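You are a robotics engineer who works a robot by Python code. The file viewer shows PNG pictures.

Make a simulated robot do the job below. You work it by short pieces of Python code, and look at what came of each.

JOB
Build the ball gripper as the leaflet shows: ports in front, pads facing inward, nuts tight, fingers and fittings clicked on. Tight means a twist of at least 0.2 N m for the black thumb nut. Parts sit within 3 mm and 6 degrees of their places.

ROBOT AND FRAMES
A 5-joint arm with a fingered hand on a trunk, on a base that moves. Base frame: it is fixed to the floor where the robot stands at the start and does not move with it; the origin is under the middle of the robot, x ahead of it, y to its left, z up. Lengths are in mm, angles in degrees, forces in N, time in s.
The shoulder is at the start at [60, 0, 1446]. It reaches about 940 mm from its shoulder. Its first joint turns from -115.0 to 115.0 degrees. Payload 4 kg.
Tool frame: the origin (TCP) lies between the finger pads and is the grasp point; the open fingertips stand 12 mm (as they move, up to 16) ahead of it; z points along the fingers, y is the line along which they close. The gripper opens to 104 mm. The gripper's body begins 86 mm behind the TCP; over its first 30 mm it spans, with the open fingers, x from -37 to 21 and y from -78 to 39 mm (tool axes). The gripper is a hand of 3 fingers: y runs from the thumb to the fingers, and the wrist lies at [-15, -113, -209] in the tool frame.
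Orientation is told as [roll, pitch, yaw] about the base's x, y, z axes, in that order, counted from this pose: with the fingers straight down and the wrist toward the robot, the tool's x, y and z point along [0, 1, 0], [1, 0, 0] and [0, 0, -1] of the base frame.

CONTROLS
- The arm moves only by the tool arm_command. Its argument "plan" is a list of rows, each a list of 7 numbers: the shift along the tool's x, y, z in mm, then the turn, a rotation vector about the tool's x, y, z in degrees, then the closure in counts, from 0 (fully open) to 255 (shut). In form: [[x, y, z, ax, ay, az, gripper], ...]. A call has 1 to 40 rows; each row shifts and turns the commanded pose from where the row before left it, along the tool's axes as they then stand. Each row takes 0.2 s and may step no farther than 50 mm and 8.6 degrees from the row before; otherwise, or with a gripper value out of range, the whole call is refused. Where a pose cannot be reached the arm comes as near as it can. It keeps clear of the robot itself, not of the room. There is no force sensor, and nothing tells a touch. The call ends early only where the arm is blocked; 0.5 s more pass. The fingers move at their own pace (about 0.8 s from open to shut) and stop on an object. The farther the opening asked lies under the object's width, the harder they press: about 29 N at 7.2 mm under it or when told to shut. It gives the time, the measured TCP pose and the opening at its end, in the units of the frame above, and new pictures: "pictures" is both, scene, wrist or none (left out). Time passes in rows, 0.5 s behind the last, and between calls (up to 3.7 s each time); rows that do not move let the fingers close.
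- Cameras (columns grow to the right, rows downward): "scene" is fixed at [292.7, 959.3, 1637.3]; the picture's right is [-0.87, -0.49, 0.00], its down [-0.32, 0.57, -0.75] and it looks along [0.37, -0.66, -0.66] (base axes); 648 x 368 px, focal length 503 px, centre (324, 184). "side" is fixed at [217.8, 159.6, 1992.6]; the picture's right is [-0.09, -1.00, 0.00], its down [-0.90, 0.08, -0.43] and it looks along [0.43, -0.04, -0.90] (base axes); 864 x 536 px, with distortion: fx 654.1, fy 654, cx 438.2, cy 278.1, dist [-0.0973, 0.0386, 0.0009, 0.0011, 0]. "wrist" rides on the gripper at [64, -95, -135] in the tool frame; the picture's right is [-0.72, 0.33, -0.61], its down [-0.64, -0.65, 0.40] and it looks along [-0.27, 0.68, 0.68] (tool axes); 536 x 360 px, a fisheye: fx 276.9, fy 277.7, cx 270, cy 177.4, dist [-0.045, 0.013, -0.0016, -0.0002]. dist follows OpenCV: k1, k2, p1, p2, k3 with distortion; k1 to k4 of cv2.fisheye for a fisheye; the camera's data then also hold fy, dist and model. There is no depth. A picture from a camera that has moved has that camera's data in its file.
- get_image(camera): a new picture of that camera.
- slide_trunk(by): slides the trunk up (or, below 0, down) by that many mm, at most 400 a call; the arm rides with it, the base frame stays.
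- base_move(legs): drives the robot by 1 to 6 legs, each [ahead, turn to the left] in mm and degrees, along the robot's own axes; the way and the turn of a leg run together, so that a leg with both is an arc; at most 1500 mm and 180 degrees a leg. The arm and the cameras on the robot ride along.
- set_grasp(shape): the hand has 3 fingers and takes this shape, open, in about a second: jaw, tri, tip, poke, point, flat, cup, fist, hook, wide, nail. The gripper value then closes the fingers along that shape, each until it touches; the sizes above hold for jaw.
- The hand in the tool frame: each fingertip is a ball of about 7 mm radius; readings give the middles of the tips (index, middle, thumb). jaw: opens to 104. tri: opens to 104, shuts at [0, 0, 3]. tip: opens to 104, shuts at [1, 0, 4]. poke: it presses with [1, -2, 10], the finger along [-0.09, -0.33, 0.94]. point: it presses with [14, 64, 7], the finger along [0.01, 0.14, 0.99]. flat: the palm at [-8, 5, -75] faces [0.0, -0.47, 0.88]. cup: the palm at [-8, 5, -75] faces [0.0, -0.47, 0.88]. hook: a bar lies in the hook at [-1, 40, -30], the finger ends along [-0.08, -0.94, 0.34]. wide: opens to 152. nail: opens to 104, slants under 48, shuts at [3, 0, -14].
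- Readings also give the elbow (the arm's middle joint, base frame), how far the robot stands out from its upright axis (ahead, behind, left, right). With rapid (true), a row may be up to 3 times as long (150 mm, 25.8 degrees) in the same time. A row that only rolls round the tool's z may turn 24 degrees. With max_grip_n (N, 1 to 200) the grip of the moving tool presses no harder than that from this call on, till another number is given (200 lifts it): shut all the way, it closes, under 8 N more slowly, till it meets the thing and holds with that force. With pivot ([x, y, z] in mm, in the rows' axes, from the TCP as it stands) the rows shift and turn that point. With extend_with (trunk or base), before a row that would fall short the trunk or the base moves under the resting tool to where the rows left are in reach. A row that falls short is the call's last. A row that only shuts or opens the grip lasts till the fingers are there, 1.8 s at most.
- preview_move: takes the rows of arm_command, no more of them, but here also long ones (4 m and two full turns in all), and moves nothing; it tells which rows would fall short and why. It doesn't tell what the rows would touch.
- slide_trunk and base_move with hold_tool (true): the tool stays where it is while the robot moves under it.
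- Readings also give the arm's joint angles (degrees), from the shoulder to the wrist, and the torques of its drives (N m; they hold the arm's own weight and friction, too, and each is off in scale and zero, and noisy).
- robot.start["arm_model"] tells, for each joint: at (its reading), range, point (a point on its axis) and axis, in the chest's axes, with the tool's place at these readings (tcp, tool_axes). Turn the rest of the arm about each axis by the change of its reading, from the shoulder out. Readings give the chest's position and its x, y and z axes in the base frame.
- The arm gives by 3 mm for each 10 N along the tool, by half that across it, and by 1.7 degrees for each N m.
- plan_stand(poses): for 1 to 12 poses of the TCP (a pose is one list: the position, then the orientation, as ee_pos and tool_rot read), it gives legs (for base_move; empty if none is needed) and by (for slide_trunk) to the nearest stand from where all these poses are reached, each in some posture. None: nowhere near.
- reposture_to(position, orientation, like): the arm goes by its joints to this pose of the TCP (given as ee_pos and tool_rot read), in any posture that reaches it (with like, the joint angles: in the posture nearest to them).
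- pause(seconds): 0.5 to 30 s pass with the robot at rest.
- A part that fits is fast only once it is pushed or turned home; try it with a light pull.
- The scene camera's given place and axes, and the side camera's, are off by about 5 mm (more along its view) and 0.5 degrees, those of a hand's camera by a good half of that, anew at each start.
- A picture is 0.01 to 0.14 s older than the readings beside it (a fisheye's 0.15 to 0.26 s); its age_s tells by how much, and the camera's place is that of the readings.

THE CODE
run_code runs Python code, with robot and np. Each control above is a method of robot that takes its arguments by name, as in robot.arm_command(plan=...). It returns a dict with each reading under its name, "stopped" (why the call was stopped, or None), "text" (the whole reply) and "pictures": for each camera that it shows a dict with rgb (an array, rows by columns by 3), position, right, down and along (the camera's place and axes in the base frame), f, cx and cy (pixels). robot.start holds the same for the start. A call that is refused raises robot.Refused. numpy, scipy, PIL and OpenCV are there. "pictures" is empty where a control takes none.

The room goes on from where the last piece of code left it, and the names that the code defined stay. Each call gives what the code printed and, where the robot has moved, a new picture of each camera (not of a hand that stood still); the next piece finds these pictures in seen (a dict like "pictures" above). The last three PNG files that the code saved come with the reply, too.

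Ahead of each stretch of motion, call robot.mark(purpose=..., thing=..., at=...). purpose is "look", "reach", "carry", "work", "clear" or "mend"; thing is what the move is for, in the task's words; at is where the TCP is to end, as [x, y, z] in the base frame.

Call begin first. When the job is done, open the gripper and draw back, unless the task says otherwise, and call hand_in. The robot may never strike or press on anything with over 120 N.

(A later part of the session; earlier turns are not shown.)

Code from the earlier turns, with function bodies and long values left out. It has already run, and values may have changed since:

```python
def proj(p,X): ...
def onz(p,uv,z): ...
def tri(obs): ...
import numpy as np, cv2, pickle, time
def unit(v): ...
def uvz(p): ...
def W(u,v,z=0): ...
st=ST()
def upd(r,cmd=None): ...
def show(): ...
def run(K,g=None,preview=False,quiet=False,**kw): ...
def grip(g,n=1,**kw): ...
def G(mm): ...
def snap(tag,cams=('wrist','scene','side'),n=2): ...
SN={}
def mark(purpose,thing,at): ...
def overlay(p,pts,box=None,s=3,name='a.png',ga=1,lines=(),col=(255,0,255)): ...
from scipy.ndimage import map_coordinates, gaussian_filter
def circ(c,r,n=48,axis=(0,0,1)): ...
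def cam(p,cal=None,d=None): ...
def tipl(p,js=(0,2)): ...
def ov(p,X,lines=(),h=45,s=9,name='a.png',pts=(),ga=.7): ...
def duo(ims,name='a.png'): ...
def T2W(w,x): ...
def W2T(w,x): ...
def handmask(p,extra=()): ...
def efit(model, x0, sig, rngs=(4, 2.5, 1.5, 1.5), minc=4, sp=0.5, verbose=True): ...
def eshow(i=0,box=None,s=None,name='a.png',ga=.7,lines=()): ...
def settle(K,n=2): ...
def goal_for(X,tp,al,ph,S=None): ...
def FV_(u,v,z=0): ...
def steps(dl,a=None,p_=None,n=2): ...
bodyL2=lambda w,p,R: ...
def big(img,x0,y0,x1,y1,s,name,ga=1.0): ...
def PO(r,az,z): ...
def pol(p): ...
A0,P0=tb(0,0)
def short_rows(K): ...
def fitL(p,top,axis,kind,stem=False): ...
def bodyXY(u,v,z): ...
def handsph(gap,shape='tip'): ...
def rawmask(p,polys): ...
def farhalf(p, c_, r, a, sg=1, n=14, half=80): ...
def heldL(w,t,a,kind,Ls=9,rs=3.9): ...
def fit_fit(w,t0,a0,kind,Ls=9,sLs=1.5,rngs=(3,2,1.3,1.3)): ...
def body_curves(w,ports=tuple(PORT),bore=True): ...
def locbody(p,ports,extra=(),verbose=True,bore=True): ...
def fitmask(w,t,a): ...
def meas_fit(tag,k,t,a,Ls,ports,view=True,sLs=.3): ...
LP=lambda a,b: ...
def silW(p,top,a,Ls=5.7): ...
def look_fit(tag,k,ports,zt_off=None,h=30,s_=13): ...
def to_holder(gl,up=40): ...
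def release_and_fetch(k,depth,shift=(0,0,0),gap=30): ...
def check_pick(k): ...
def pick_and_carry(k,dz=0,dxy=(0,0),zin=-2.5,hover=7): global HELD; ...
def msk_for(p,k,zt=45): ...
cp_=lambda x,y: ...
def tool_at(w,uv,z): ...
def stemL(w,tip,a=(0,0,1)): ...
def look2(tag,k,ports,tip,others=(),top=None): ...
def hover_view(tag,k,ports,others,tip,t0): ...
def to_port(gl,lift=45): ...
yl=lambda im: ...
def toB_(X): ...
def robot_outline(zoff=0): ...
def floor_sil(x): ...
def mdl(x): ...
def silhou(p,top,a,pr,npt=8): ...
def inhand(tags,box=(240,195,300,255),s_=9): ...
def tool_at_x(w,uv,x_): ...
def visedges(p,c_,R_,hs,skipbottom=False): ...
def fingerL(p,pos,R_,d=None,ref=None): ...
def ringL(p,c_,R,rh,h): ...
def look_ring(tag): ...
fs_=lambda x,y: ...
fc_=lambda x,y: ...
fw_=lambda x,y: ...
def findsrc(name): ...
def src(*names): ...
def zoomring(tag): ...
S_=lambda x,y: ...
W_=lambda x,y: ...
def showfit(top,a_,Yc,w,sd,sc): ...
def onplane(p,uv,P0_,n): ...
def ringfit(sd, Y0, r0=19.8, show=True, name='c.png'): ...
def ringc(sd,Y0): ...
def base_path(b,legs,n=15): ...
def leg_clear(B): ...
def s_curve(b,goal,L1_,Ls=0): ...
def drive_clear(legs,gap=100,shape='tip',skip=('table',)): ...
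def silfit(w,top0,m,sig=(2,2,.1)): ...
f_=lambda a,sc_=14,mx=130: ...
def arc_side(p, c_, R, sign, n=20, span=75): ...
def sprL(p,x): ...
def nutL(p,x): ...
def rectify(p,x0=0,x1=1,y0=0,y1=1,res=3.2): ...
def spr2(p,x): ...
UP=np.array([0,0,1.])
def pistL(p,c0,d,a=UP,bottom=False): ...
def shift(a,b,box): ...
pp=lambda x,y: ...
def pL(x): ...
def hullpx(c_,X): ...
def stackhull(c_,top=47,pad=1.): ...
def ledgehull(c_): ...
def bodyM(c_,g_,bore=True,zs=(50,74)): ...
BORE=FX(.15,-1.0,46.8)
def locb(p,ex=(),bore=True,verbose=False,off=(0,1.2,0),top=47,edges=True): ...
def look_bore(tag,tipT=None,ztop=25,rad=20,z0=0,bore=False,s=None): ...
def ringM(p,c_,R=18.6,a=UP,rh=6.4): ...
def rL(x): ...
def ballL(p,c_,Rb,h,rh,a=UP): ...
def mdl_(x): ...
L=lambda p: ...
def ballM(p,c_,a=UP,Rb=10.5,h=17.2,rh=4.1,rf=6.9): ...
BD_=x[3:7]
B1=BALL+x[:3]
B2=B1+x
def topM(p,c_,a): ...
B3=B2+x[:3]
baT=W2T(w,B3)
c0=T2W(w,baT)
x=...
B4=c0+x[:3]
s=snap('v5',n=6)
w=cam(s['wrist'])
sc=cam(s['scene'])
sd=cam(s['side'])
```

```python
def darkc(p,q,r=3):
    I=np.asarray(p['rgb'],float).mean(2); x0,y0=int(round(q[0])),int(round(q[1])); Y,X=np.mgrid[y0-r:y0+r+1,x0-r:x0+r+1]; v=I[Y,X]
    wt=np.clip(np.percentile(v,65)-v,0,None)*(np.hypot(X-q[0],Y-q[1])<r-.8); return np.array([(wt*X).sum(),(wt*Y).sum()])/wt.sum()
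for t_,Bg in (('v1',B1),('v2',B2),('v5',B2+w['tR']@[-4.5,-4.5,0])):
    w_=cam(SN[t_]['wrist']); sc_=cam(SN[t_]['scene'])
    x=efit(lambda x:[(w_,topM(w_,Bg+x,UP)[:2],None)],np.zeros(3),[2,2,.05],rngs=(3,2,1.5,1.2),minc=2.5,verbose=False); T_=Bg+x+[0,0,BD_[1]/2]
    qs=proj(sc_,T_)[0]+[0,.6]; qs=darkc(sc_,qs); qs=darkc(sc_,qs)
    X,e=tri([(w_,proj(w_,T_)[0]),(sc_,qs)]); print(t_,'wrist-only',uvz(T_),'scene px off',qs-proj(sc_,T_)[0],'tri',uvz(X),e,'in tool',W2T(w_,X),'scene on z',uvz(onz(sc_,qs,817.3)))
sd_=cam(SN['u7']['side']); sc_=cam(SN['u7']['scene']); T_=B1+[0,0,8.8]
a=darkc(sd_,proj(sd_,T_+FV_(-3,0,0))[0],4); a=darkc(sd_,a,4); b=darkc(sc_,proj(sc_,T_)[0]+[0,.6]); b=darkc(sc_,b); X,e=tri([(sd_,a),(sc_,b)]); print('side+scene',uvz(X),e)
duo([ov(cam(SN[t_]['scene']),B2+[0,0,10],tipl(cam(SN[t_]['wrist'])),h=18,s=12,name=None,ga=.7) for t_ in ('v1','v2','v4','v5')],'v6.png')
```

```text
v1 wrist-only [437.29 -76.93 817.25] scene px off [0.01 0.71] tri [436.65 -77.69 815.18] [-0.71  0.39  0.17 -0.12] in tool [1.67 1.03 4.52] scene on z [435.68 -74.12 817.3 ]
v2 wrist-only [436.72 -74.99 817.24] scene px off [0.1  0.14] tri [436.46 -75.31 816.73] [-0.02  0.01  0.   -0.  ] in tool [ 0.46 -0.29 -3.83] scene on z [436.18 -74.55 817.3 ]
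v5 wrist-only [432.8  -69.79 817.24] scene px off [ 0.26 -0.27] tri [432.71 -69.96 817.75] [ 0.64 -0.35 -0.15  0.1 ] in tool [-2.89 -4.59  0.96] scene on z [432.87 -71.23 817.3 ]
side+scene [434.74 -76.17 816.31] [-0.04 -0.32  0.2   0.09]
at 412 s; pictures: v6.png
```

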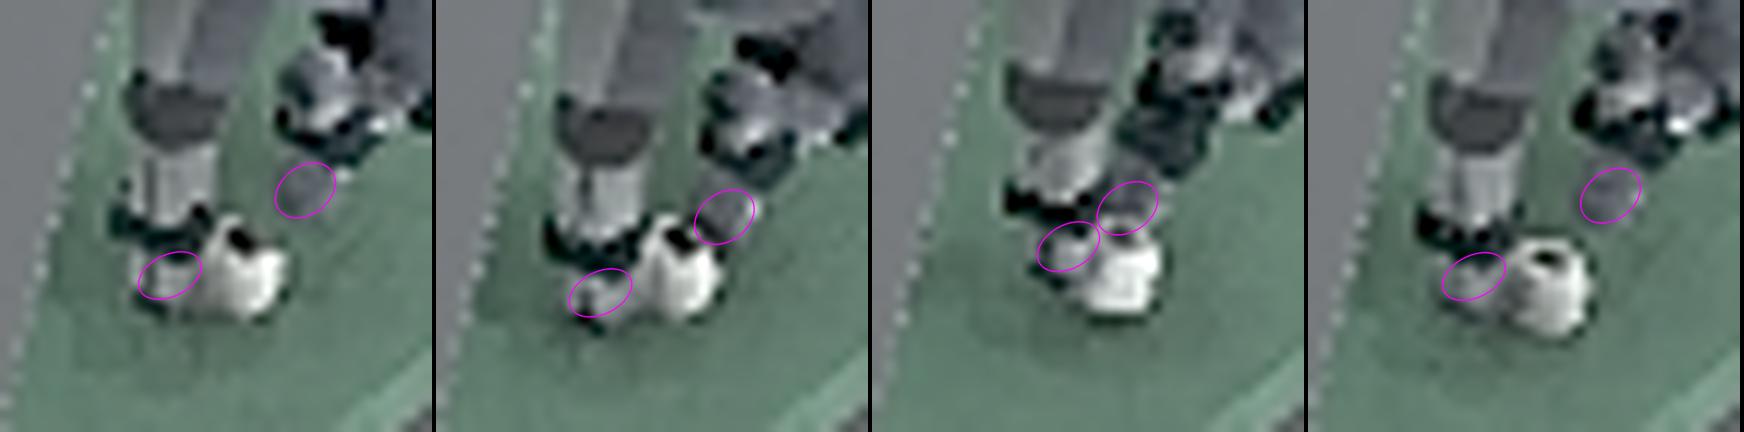

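```python
lst=[]
for t_,s_ in SN.items():
    if 'scene' in s_ and 'tips' in s_['scene'] and s_['scene']['tips'][1,2]>-10:
        c_=cam(s_['scene']); q_=proj(c_,s_['scene']['tp'])[0]; xa=s_['scene']['tR'][:,0]@unit(s_['scene']['tp']-c_['position'])
        lst.append((t_,q_.round().tolist(),round(xa,2),s_['scene']['tips'].round(1).tolist()))
for l in lst: print(l)
```

```text
('c4', [398.0, 142.0], np.float64(-0.68), [[5.7, 25.1, 5.2], [-10.5, 26.4, 3.9], [0.6, -32.8, 3.1]])
('c6s', [397.0, 153.0], np.float64(-0.67), [[5.7, 25.1, 5.2], [-10.5, 26.4, 3.9], [0.1, -32.5, 2.6]])
('d9', [397.0, 164.0], np.float64(-0.67), [[6.1, 13.2, 2.2], [-10.9, 12.5, 0.7], [-0.7, -23.6, 2.1]])
('d10', [395.0, 163.0], np.float64(-0.67), [[5.7, 41.2, 3.1], [-10.9, 40.9, 3.6], [-0.2, -42.2, 3.1]])
('e10', [395.0, 173.0], np.float64(-0.48), [[5.8, 39.6, 3.5], [-11.3, 40.6, 3.5], [0.2, -41.8, 3.1]])
('e11', [395.0, 173.0], np.float64(-0.48), [[5.8, 39.6, 3.5], [-11.3, 40.6, 3.5], [0.2, -41.8, 3.1]])
('t0', [395.0, 173.0], np.float64(-0.48), [[5.8, 39.6, 3.5], [-11.3, 40.6, 3.5], [0.2, -41.8, 3.1]])
('f0', [399.0, 139.0], np.float64(-0.52), [[5.8, 39.6, 3.5], [-11.3, 40.6, 3.5], [0.2, -41.8, 3.1]])
at 412 s; pictures: none, as the robot has not moved
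```

```python
ims=[]
for t_ in ('c4','d9','e10'):
    c_=cam(SN[t_]['scene']); ims.append(ov(c_,SN[t_]['scene']['tp']+[0,0,25],[],h=30,s=8,name=None))
duo(ims,'j1.png')
lst=[(t_,s_['wrist']['tips'].round(1).tolist()) for t_,s_ in SN.items() if 'wrist' in s_ and s_['wrist']['tips'][1,2]>-10]
print(lst)
ims=[ov(cam(SN[t_]['wrist']),SN[t_]['wrist']['tp'],tipl(cam(SN[t_]['wrist'])),h=70,s=4,name=None) for t_ in ('c4','d9','e10')]; duo(ims,'j2.png')
```

```text
[('c1', [[6.3, 39.5, 5.3], [-11.0, 35.8, 3.4], [-0.4, -30.0, 2.9]]), ('c2', [[5.7, 38.2, 3.9], [-10.6, 38.7, 4.1], [0.3, -41.1, 3.0]]), ('c3', [[6.1, 26.1, 4.0], [-11.6, 27.1, 3.4], [0.4, -34.8, 2.7]]), ('c4', [[5.7, 25.1, 5.2], [-10.5, 26.4, 3.9], [0.6, -32.8, 3.1]]), ('c5', [[5.7, 25.1, 5.2], [-10.5, 26.4, 3.9], [0.6, -32.8, 3.1]]), ('c6', [[5.7, 25.1, 5.2], [-10.5, 26.4, 3.9], [0.1, -32.5, 2.6]]), ('c7', [[5.7, 25.1, 5.2], [-10.5, 26.4, 3.9], [0.2, -33.3, 2.8]]), ('c8', [[5.7, 25.1, 5.2], [-10.5, 26.4, 3.9], [0.2, -33.3, 2.8]]), ('c9', [[5.7, 25.1, 5.2], [-10.5, 26.4, 3.9], [0.2, -33.3, 2.8]]), ('c10', [[5.7, 25.1, 5.2], [-10.5, 26.4, 3.9], [-0.2, -32.9, 3.1]]), ('c11', [[6.9, 39.1, 4.2], [-11.1, 38.9, 4.1], [-0.1, -40.6, 3.0]]), ('d1', [[6.9, 39.1, 4.2], [-11.1, 38.9, 4.1], [-0.1, -40.6, 3.0]]), ('d2', [[7.3, 27.4, 3.4], [-11.3, 27.5, 3.6], [-0.6, -32.9, 2.8]]), ('d3', [[7.3, 27.4, 3.4], [-11.3, 27.5, 3.6], [0.5, -31.5, 3.3]]), ('d4', [[7.3, 27.4, 3.4], [-11.3, 27.5, 3.6], [0.5, -31.5, 3.3]]), ('d5', [[7.3, 27.4, 3.4], [-11.3, 27.5, 3.6], [0.5, -31.5, 3.3]]), ('d6', [[7.3, 27.4, 3.4], [-11.3, 27.5, 3.6], [0.5, -31.5, 3.3]]), ('d7', [[7.3, 27.4, 3.4], [-11.3, 27.5, 3.6], [-1.2, -32.3, 2.5]]), ('d9', [[6.1, 13.2, 2.2], [-10.9, 12.5, 0.7], [-0.7, -23.6, 2.1]]), ('d10', [[5.7, 41.2, 3.1], [-10.9, 40.9, 3.6], [-0.2, -42.2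, 3.1]]), ('e1', [[5.9, 42.4, 4.3], [-10.6, 42.6, 3.6], [0.4, -44.0, 2.4]]), ('e2', [[5.8, 26.9, 4.3], [-11.9, 26.9, 4.1], [0.7, -31.9, 3.5]]), ('e3', [[5.5, 26.2, 4.1], [-11.4, 26.0, 3.8], [0.7, -31.9, 3.5]]), ('e4', [[5.5, 26.2, 4.1], [-10.6, 27.2, 3.8], [0.7, -31.9, 3.5]]), ('e5', [[5.5, 26.2, 4.1], [-10.6, 27.2, 3.8], [-0.5, -32.0, 2.2]]), ('e6', [[5.5, 26.2, 4.1], [-10.6, 27.2, 3.8], [-0.5, -32.0, 2.2]]), ('e7', [[5.5, 26.2, 4.1], [-10.6, 27.2, 3.8], [-0.5, -32.0, 2.2]]), ('e8', [[5.5, 26.2, 4.1], [-11.3, 27.5, 4.0], [-0.5, -32.0, 2.2]]), ('e9', [[5.5, 26.2, 4.1], [-11.3, 27.5, 4.0], [-0.5, -32.0, 2.2]]), ('e10', [[5.8, 39.6, 3.5], [-11.3, 40.6, 3.5], [0.2, -41.8, 3.1]]), ('t0', [[5.8, 39.6, 3.5], [-11.3, 40.6, 3.5], [0.2, -41.8, 3.1]]), ('f0', [[5.8, 39.6, 3.5], [-11.3, 40.6, 3.5], [0.2, -41.8, 3.1]])]
at 412 s; pictures: j1.png, j2.png
```

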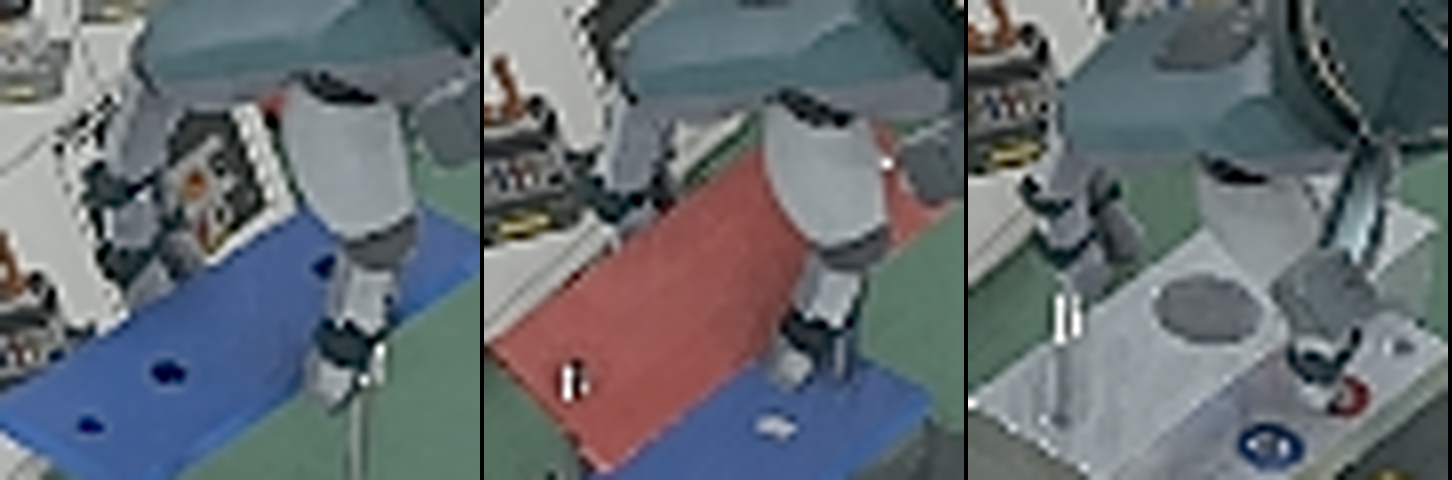

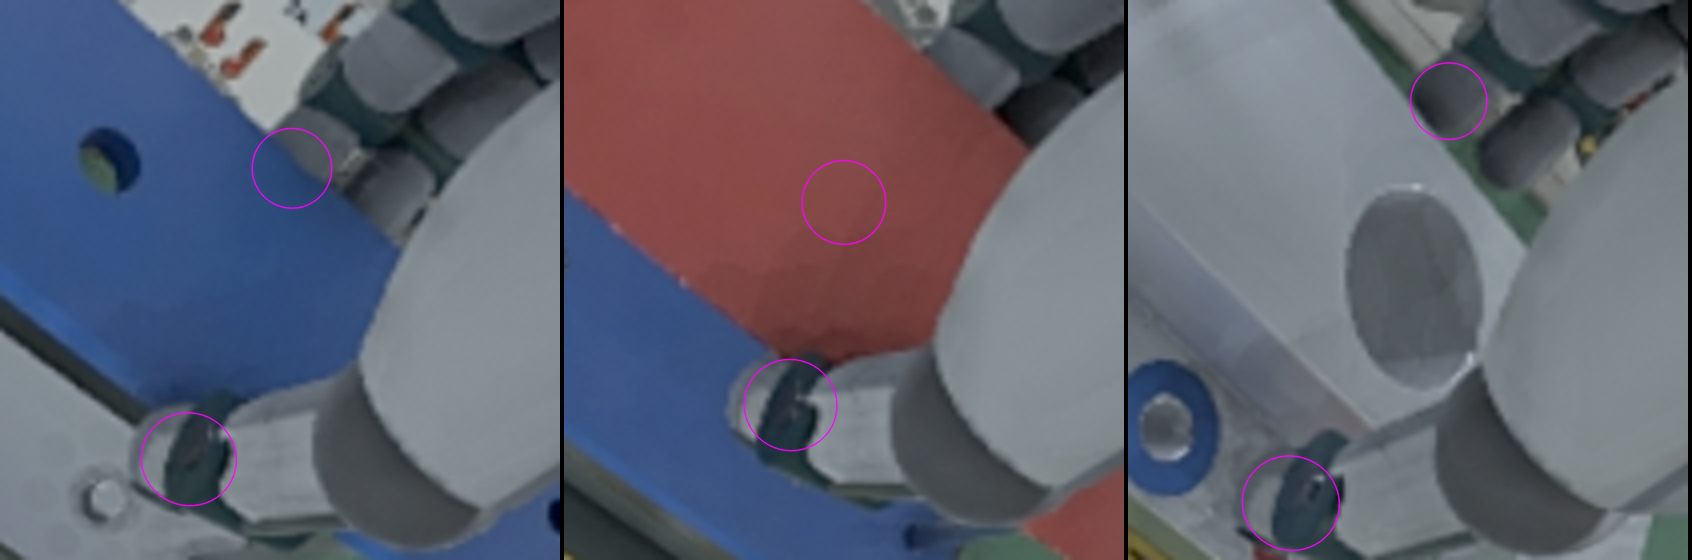

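```python
B5=W(431.9,-71.25,806.2)
gl=goal_for(B5,[-2.3,.3,2.8],A0,P0)-FV_(-.8,-.3,0)
mark('mend','white ball',gl)
r=run(np.array([np.r_[st.cp+[0,0,10],A0,P0],np.r_[gl+[0,0,29],A0,P0]]),quiet=True)
r=robot.set_grasp(shape='tri'); upd(r); st.g=0; show()
K=settle(np.array([np.r_[gl+[0,0,z],A0,P0] for z in (27,22,16,10,5,2.0)]),3)
r=run(K,g=[G(70),G(48),G(38)]+[G(36)]*6)
s=snap('v7',n=5); w=cam(s['wrist']); sc=cam(s['scene'])
x=efit(lambda x:[(w,topM(w,B5+x,UP),None)],np.zeros(3),[2,2,.05],rngs=(3,2,1.5,1.2),minc=2.5); B6=B5+x; print(uvz(B6),W2T(w,B6))
TL=lambda p:[circ(T2W(w,t_),7,24,axis=T2W(w,t_)-p['position']) for t_ in st.tips]
duo([eshow(0,name=None,box=(215,180,305,270),s=7,lines=TL(w)),ov(sc,B6,TL(sc),h=20,s=15,name=None,ga=.8)],'v7.png')
```

```text
t 413.9 stop=None p [ 400.3 -179.8  837.5] uvz [433.07 -70.82 837.5 ] err(uvz) [-1.95  0.08 -0.5 ] erot [ 0.2  -0.02 -0.2 ] gap 93.3
   al,ph,psi,off [  36.8     0.01 -111.28   -0.01] S [ 482.65  508.36 1442.  ] head -13.6 q [ 97.6  94.2  70.2 -21.3   0.1] tq [ -0.32 -19.01  -3.66  -0.67   0.04] tips [[8.3, 56.2, 4.4], [-8.7, 51.8, 4.0], [-0.1, -57.6, 1.8]]
t 416.4 stop=None p [ 402.  -181.6  812.4] uvz [435.18 -72.13 812.4 ] err(uvz) [ 0.16 -1.22  1.4 ] erot [-0.21 -0.08 -0.2 ] gap 36.7
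   al,ph,psi,off [  37.2     0.27 -111.04   -0.08] S [ 482.57  508.65 1442.  ] head -13.6 q [ 97.5  99.5  63.4 -20.    0.2] tq [ -0.07 -16.39  -2.86  -0.01   0.  ] tips [[8.0, 24.5, 4.0], [-8.5, 24.7, 4.5], [-0.1, -26.7, 2.8]]
efit [ 0.79 -0.56  0.01] sd [0.08 0.08 0.05] n 67 med|e| 0.19
[432.81 -71.59 806.21] [-2.43 -0.29  6.19]
at 416 s; pictures: scene, wrist, side, v7.png
```

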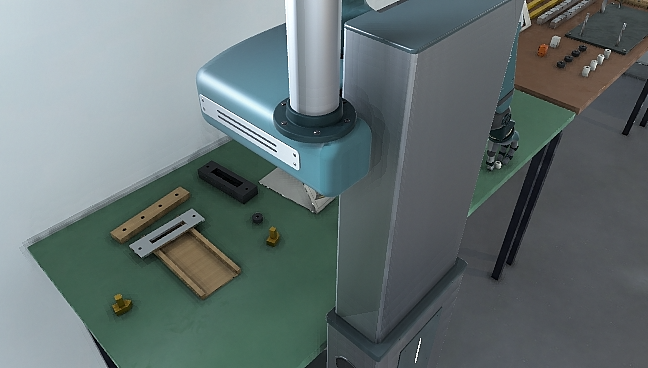

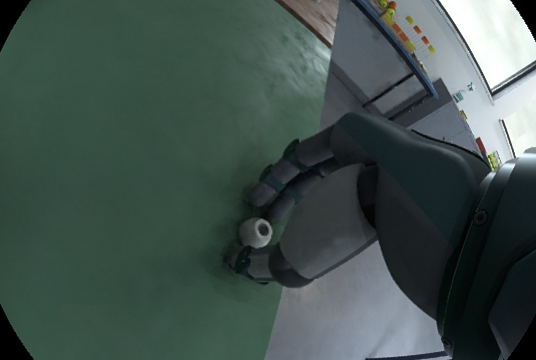

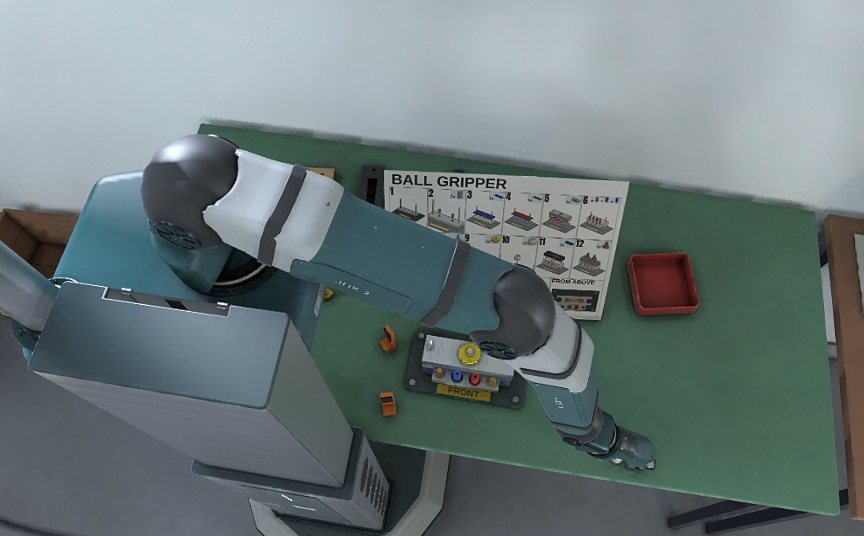

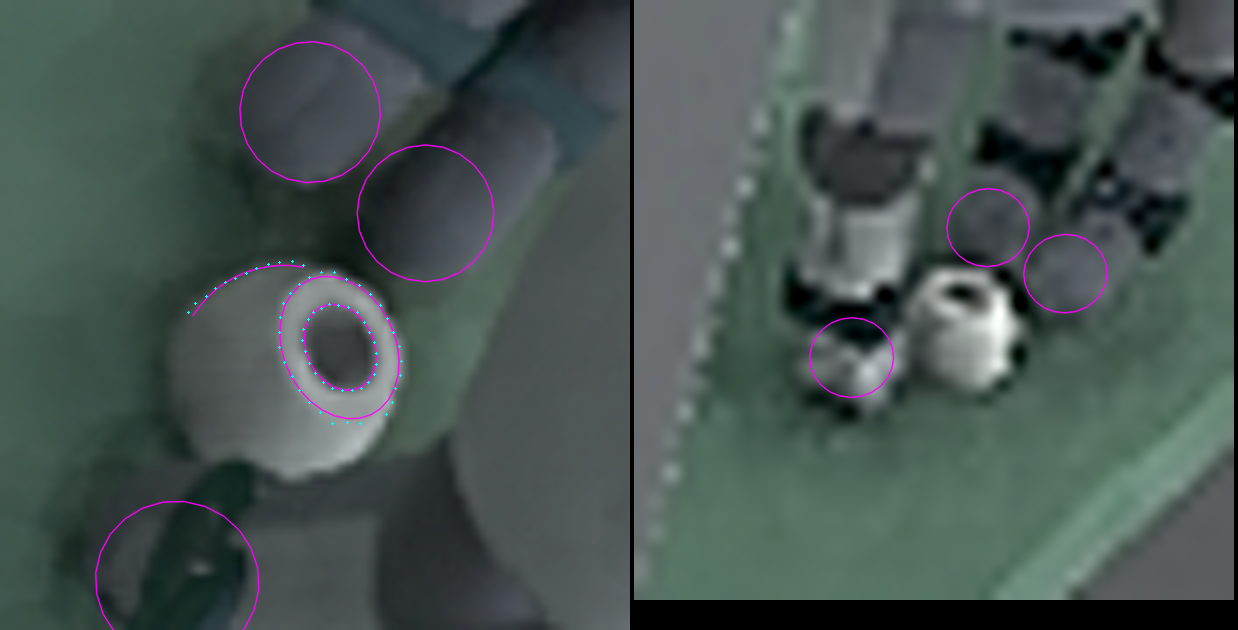

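```python
ims=[]
for t_ in ('u3','u2','r10','v1'):
    w_=cam(SN[t_]['wrist']); Tg=B1+[0,0,8.85]
    x=efit(lambda x:[(w_,[circ(Tg+x,4.1,24),circ(Tg+x,6.8,30)],None)],np.zeros(3),[5,5,.05],rngs=(4,2,1.5,1.2),minc=3,verbose=False); T_=Tg+x
    # rectify: plane through the axis facing the camera
    d=unit(T_-w_['position']); n=unit(np.cross(UP,d)); u_=np.cross(d,n)
    X,Y=np.meshgrid(np.linspace(-15,15,450),np.linspace(10,-24,510)); P=T_+X[...,None]*n+Y[...,None]*u_
    q=proj(w_,P.reshape(-1,3)).reshape(510,450,2).astype(np.float32); im=cv2.remap(w_['rgb'].astype(np.float32),q[...,0],q[...,1],cv2.INTER_CUBIC)
    wh=im[...,0]/(im[...,1]+1); im=(np.clip((im-25)/110,0,1)**.7*255).astype(np.uint8).copy()
    cs,_=cv2.findContours((wh>.83).astype(np.uint8),cv2.RETR_EXTERNAL,cv2.CHAIN_APPROX_NONE); cv2.drawContours(im,cs,-1,(255,255,0),1)
    c_=T_-[0,0,8.6]; cy=(10-(c_-T_)@u_)*15; cv2.circle(im,(225,int(cy)),int(10.3*15*np.linalg.norm(T_-w_['position'])/np.linalg.norm(c_-w_['position'])),(255,0,255),1)
    print(t_,'view angle from axis',np.degrees(np.arccos(-d[2]))); ims.append(im)
duo(ims,'p1.png')
```

```text
u3 view angle from axis 60.09766609057244
u2 view angle from axis 60.08253241304478
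r10 view angle from axis 57.26360272315564
v1 view angle from axis 39.1129061728939
at 416 s; pictures: p1.png
```

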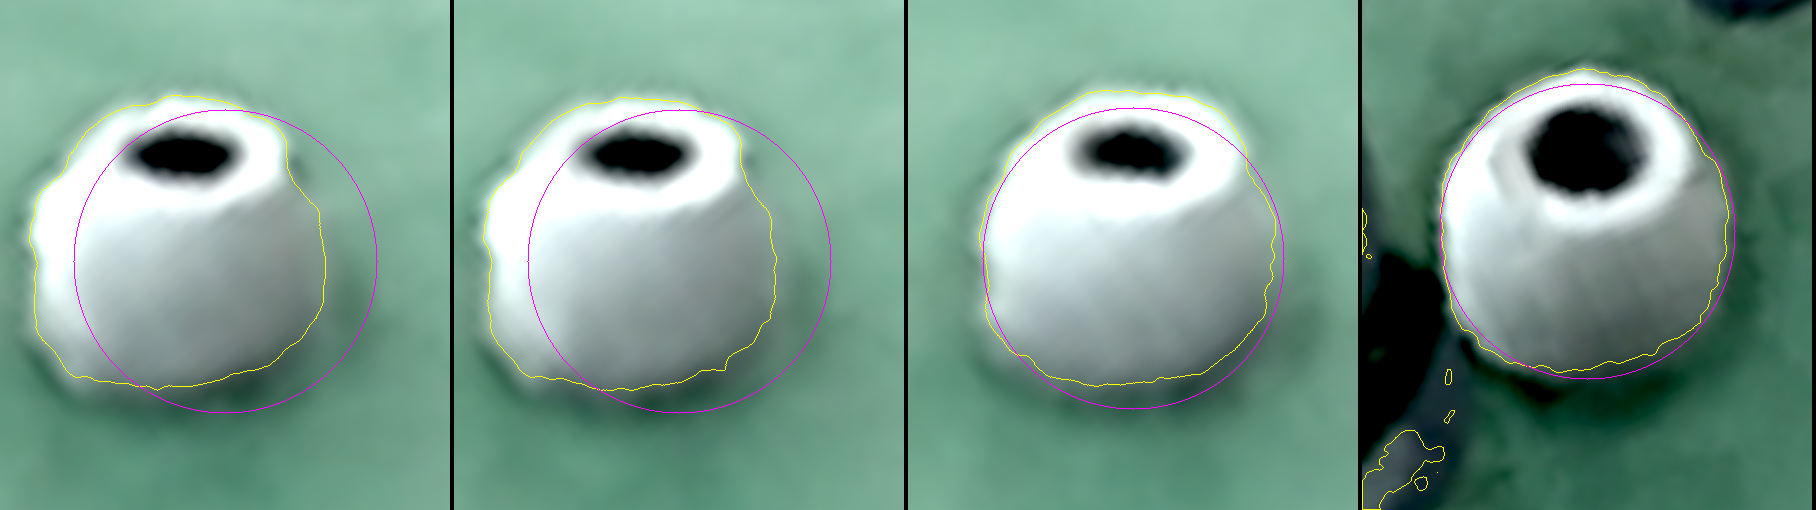

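```python
w4=cam(SN['v4']['wrist']); s4=cam(SN['v4']['scene']); T_=B4+[0,0,8.85]
qs=darkc(s4,proj(s4,T_)[0]+[.3,1.]); qs=darkc(s4,qs)
X,e=tri([(w4,proj(w4,T_)[0]),(s4,qs)]); print('v4',uvz(X),e,W2T(w4,X),qs)
T_=B6+[0,0,8.85]; qs=darkc(sc,proj(sc,T_)[0]); qs=darkc(sc,qs); X,e=tri([(w,proj(w,T_)[0]),(sc,qs)]); print('v7',uvz(X),e,W2T(w,X),qs)
ims=[]
for t_ in ('v2','v3','v4'):
    w_=cam(SN[t_]['wrist']); a=w_['rgb'][200:275,225:290]; ims.append(cv2.resize((np.clip((a-15)/np.percentile(a,99),0,1)**.6*255).astype(np.uint8),None,fx=9,fy=9,interpolation=cv2.INTER_CUBIC))
duo(ims,'p2.png')
ims=[]
for t_ in ('v2','v4','v5','v7'):
    a=SN[t_]['scene']['rgb'][135:178,480:520]; ims.append(cv2.resize((np.clip(a/200,0,1)**.7*255).astype(np.uint8),None,fx=11,fy=11,interpolation=cv2.INTER_CUBIC))
duo(ims,'p3.png')
```

```text
v4 [434.19 -70.19 823.61] [ 0.76 -0.42 -0.18  0.12] [-2.54 -5.05 -2.71] [497.49 158.54]
v7 [433.34 -71.11 817.16] [ 1.16 -0.69 -0.27  0.2 ] [-1.93 -0.79 -4.77] [497.49 160.37]
at 416 s; pictures: p2.png, p3.png
```

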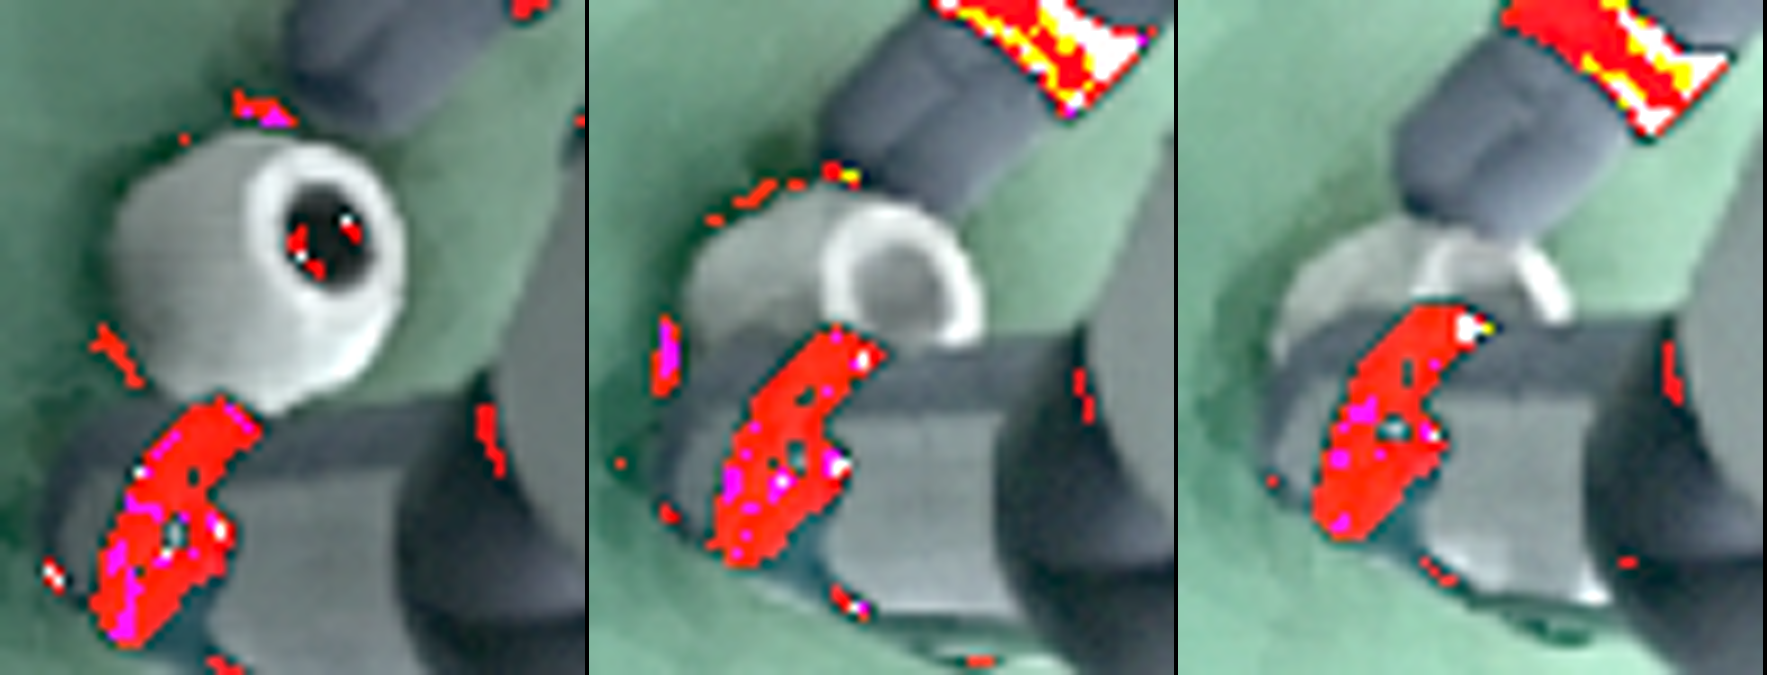

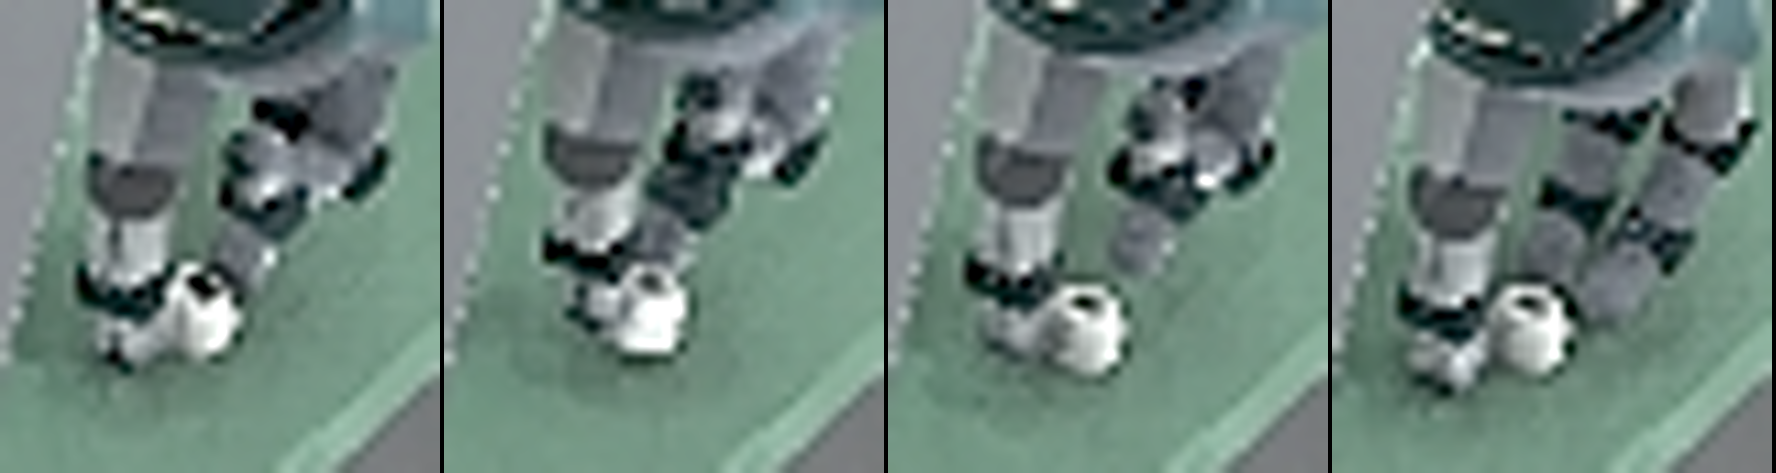

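```python
d_=st.cR@np.array([-1.6,-.5,0]); d_[2]=2.6
mark('mend','white ball',st.cp+d_)
r=run(settle(np.array([np.r_[st.cp+d_*[.3,.3,1],A0,P0],np.r_[st.cp+d_,A0,P0]]),2),g=G(31))
s=snap('v8',('wrist','scene'),n=4); w=cam(s['wrist']); sc=cam(s['scene'])
BD_=np.array([10.1,16.6,4.08,6.8]); B6=W(433.3,-71.1,808.3)
x=efit(lambda x:[(w,topM(w,B6+x,UP)[:2],None)],np.zeros(3),[2,2,.05],rngs=(3,2,1.5,1.2),minc=2.5); B7=B6+x; e=W2T(w,B7); print(uvz(B7),e)
im1=eshow(0,name=None,box=(215,180,305,270),s=7,lines=TL(w))
if abs(e[0]+.2)<2:
    r=grip(255,max_grip_n=2)
    s=snap('v9',('wrist','scene'),n=4); w=cam(s['wrist']); sc=cam(s['scene'])
    x=efit(lambda x:[(w,topM(w,B7+x,UP)[:2],None)],np.zeros(3),[2,2,.05],rngs=(3,2,1.5,1.2),minc=2.5); B8=B7+x; print(uvz(B8),W2T(w,B8))
    duo([im1,eshow(0,name=None,box=(215,180,305,270),s=7,lines=TL(w))],'v9.png')
else: duo([im1],'v9.png')
```

```text
t 417.3 stop=None p [ 400.5 -179.   813.1] uvz [433.06 -70.   813.1 ] err(uvz) [-0.42  0.23 -0.5 ] erot [ 0.1  -0.01 -0.06] gap 32.0
   al,ph,psi,off [  36.9   -0.  -111.3    0. ] S [ 482.67  508.27 1442.  ] head -13.6 q [ 97.7  99.   64.2 -20.1   0. ] tq [ -0.38 -18.33  -4.33  -0.59   0.05] tips [[8.1, 21.8, 3.9], [-8.8, 22.9, 4.0], [-0.4, -23.4, 2.4]]
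efit [ 1.02 -0.58 -0.  ] sd [0.12 0.12 0.05] n 40 med|e| 0.58
[434.44 -71.4  808.3 ] [1.53 1.25 4.8 ]
t 418.6 stop=None p [ 400.4 -179.1  813.4] uvz [432.99 -70.12 813.4 ] err(uvz) [-0.49  0.11 -0.2 ] erot [ 0.1  -0.01 -0.06] gap 14.3
   al,ph,psi,off [  36.9   -0.  -111.3    0. ] S [ 482.65  508.36 1442.  ] head -13.6 q [ 97.7  99.   64.2 -20.1   0. ] tq [ -0.41 -18.07  -3.36  -0.51   0.05] tips [[8.6, 10.1, 3.3], [-7.4, 13.4, 3.6], [-0.3, -18.6, 2.7]]
efit [-0.17  1.54 -0.  ] sd [0.12 0.11 0.05] n 39 med|e| 0.42
[433.88 -69.96 808.3 ] [ 0.87 -0.25  5.1 ]
at 419 s; pictures: scene, wrist, side, v9.png
```

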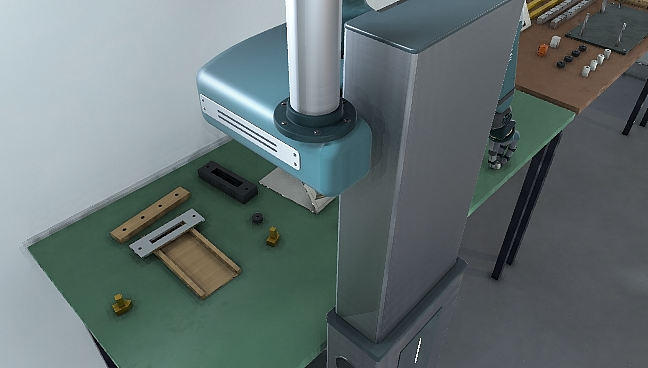

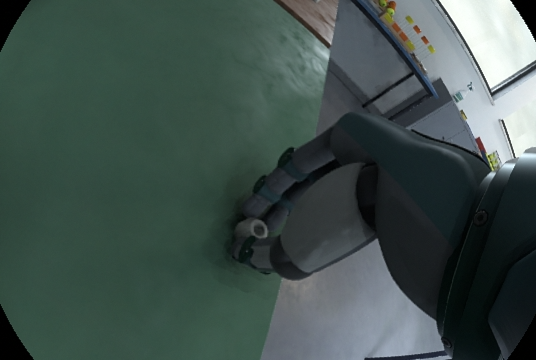

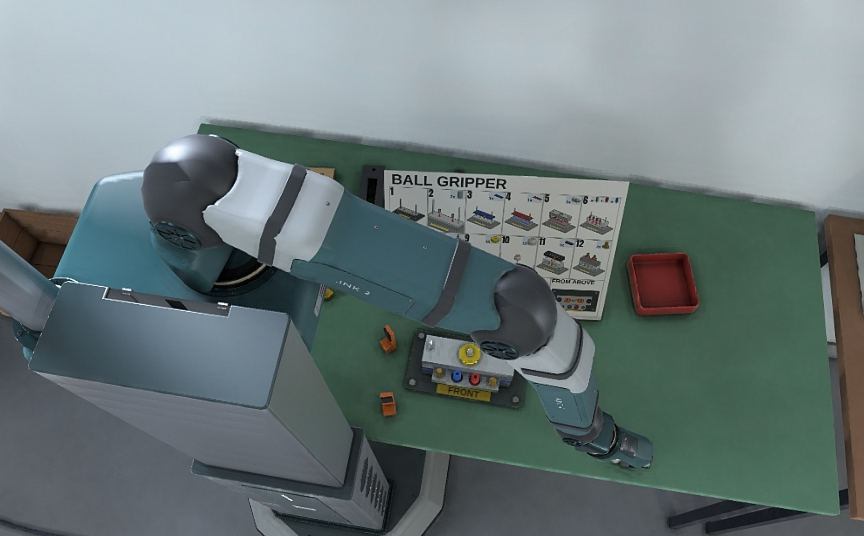

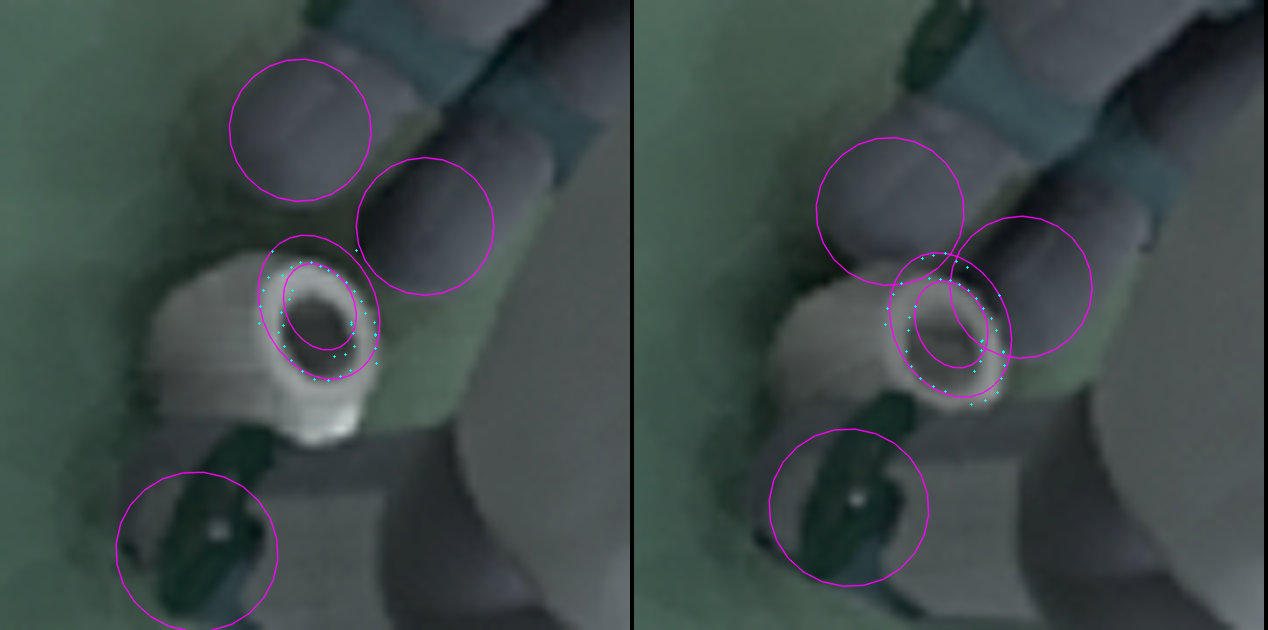

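```python
def holec(p,q0):
    # centre of the ball's top from the bright flat ring, by template search
    I=np.asarray(p['rgb'],np.float32).mean(2); best=None
    X0=onz(p,q0,p['tp'][2]+3.3); ring=proj(p,circ(X0,5.5,24))-q0; hole=proj(p,np.vstack([circ(X0,2.8,12),circ(X0,1.3,6)]))-q0; out=proj(p,circ(X0,8.2,24))-q0
    for dx in np.arange(-6,6.1,.25):
        for dy in np.arange(-6,6.1,.25):
            f=lambda P:map_coordinates(I,[P[:,1]+q0[1]+dy,P[:,0]+q0[0]+dx],order=1).mean()
            v=f(ring)-.6*f(hole)-.4*f(out)
            if best is None or v>best[0]: best=(v,dx,dy)
    return q0+best[1:]
h0=holec(w,np.array([260.,229.])); print(h0,W2T(w,onz(w,h0,w['tp'][2]+3.3)))
mark('carry','white ball',BORE+[0,0,25])
r=run(steps([(0,0,4),(0,0,10)],n=2))
s=snap('v10',('wrist','scene'),n=4); w=cam(s['wrist']); sc=cam(s['scene'])
h1=holec(w,h0); print(h1,W2T(w,onz(w,h1,w['tp'][2]+3.3)))
f_=lambda a,sc_=9:cv2.resize((np.clip(a/np.percentile(a,99.5),0,1)**.7*255).astype(np.uint8),None,fx=sc_,fy=sc_,interpolation=cv2.INTER_CUBIC)
duo([f_(SN[t_]['wrist']['rgb'][200:265,225:290]) for t_ in ('v9','v10')]+[f_(sc['rgb'][133:178,480:520],13)],'v10.png')
```

```text
[259. 229.] [ 0.57 -2.68 -3.3 ]
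t 419.9 stop=None p [ 399.4 -180.6  824.2] uvz [432.41 -71.83 824.2 ] err(uvz) [-1.07 -1.6   0.6 ] erot [ 0.1  -0.02 -0.06] gap 11.2
   al,ph,psi,off [  36.9    -0.04 -111.35    0.03] S [ 482.65  508.36 1442.  ] head -13.6 q [ 97.7  97.1  66.5 -20.5   0. ] tq [ -0.43 -18.52  -4.03  -0.6    0.05] tips [[9.1, 10.0, 3.1], [-8.7, 11.7, 4.2], [0.9, -14.7, 2.5]]
[257.  230.5] [ 1.38 -4.53 -3.29]
at 420 s; pictures: scene, wrist, side, v10.png
```

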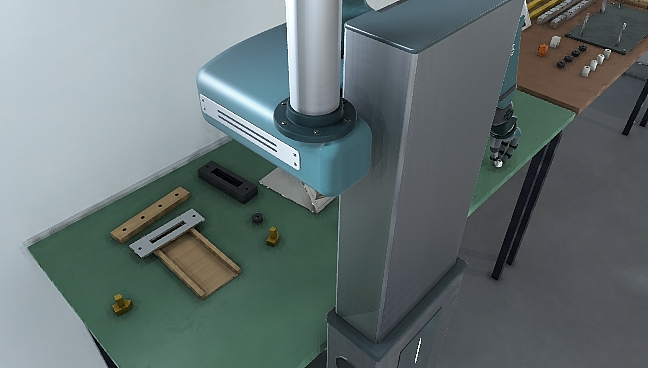

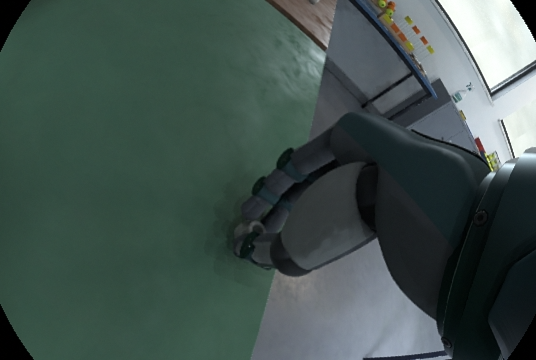

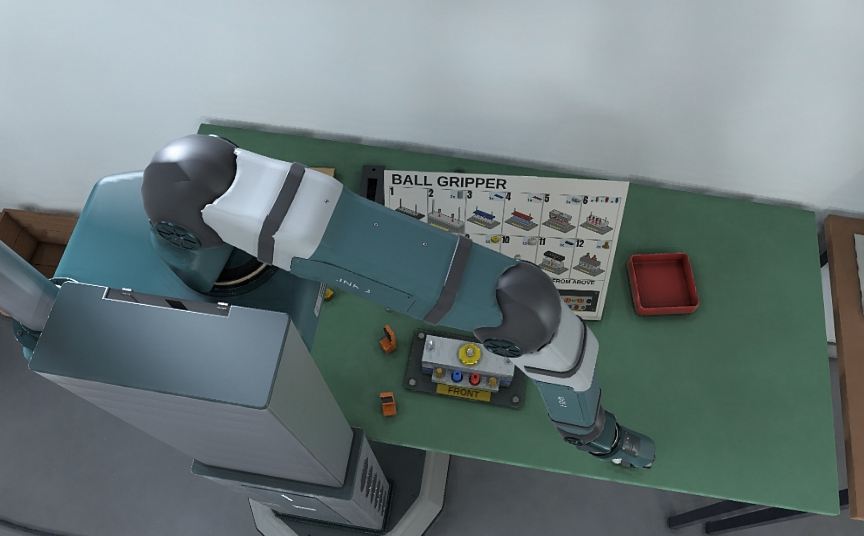

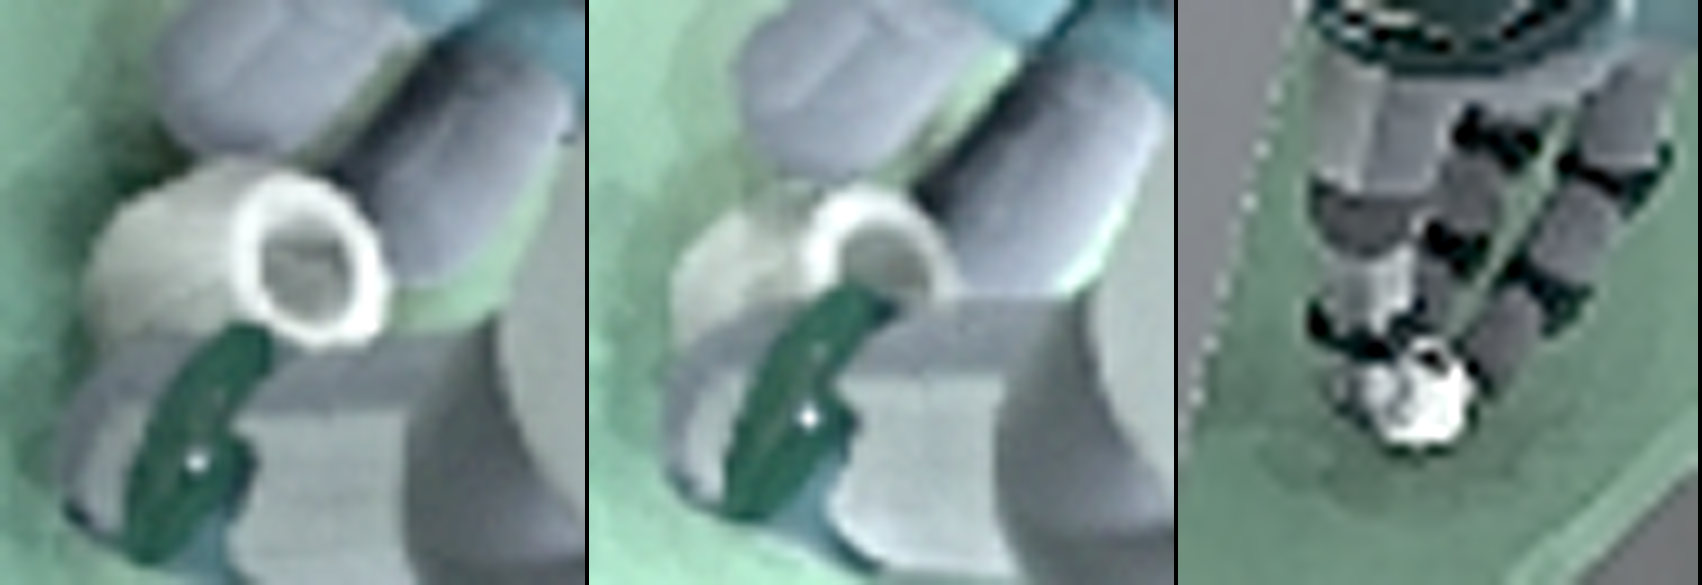

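```python
for t_,h_ in (('v9',h0),('v10',h1)):
    w_=cam(SN[t_]['wrist']); s_=cam(SN[t_]['scene']); T_=onz(w_,h_,w_['tp'][2]+2.5)
    qs=darkc(s_,proj(s_,T_)[0]+[.2,.3]); qs=darkc(s_,qs)
    X,e=tri([(w_,h_),(s_,qs)]); print(t_,uvz(X),e,W2T(w_,X),qs)
ims=[]
for t_ in ('v8','v9','v10'):
    s_=cam(SN[t_]['scene']); w_=cam(SN[t_]['wrist']); ims.append(overlay(s_,[],(480,133,520,178),13,None,.7,[circ(T2W(w_,t),7,24,axis=T2W(w_,t)-s_['position']) for t in SN[t_]['wrist']['tips']]))
duo(ims,'p4.png')
s=snap('v10b',('side',),n=6); ov(cam(s['side']),B8,[],h=20,s=16,name='p5.png',ga=.8); print()
```

```text
v9 [433.86 -67.56 817.12] [ 0.39 -0.22 -0.09  0.07] [ 0.58 -2.65 -3.71] [496.44 161.03]
v10 [433.97 -67.85 826.76] [-0.14  0.08  0.03 -0.02] [ 1.11 -4.13 -2.55] [497.18 158.17]
at 420 s; pictures: p4.png, p5.png
```

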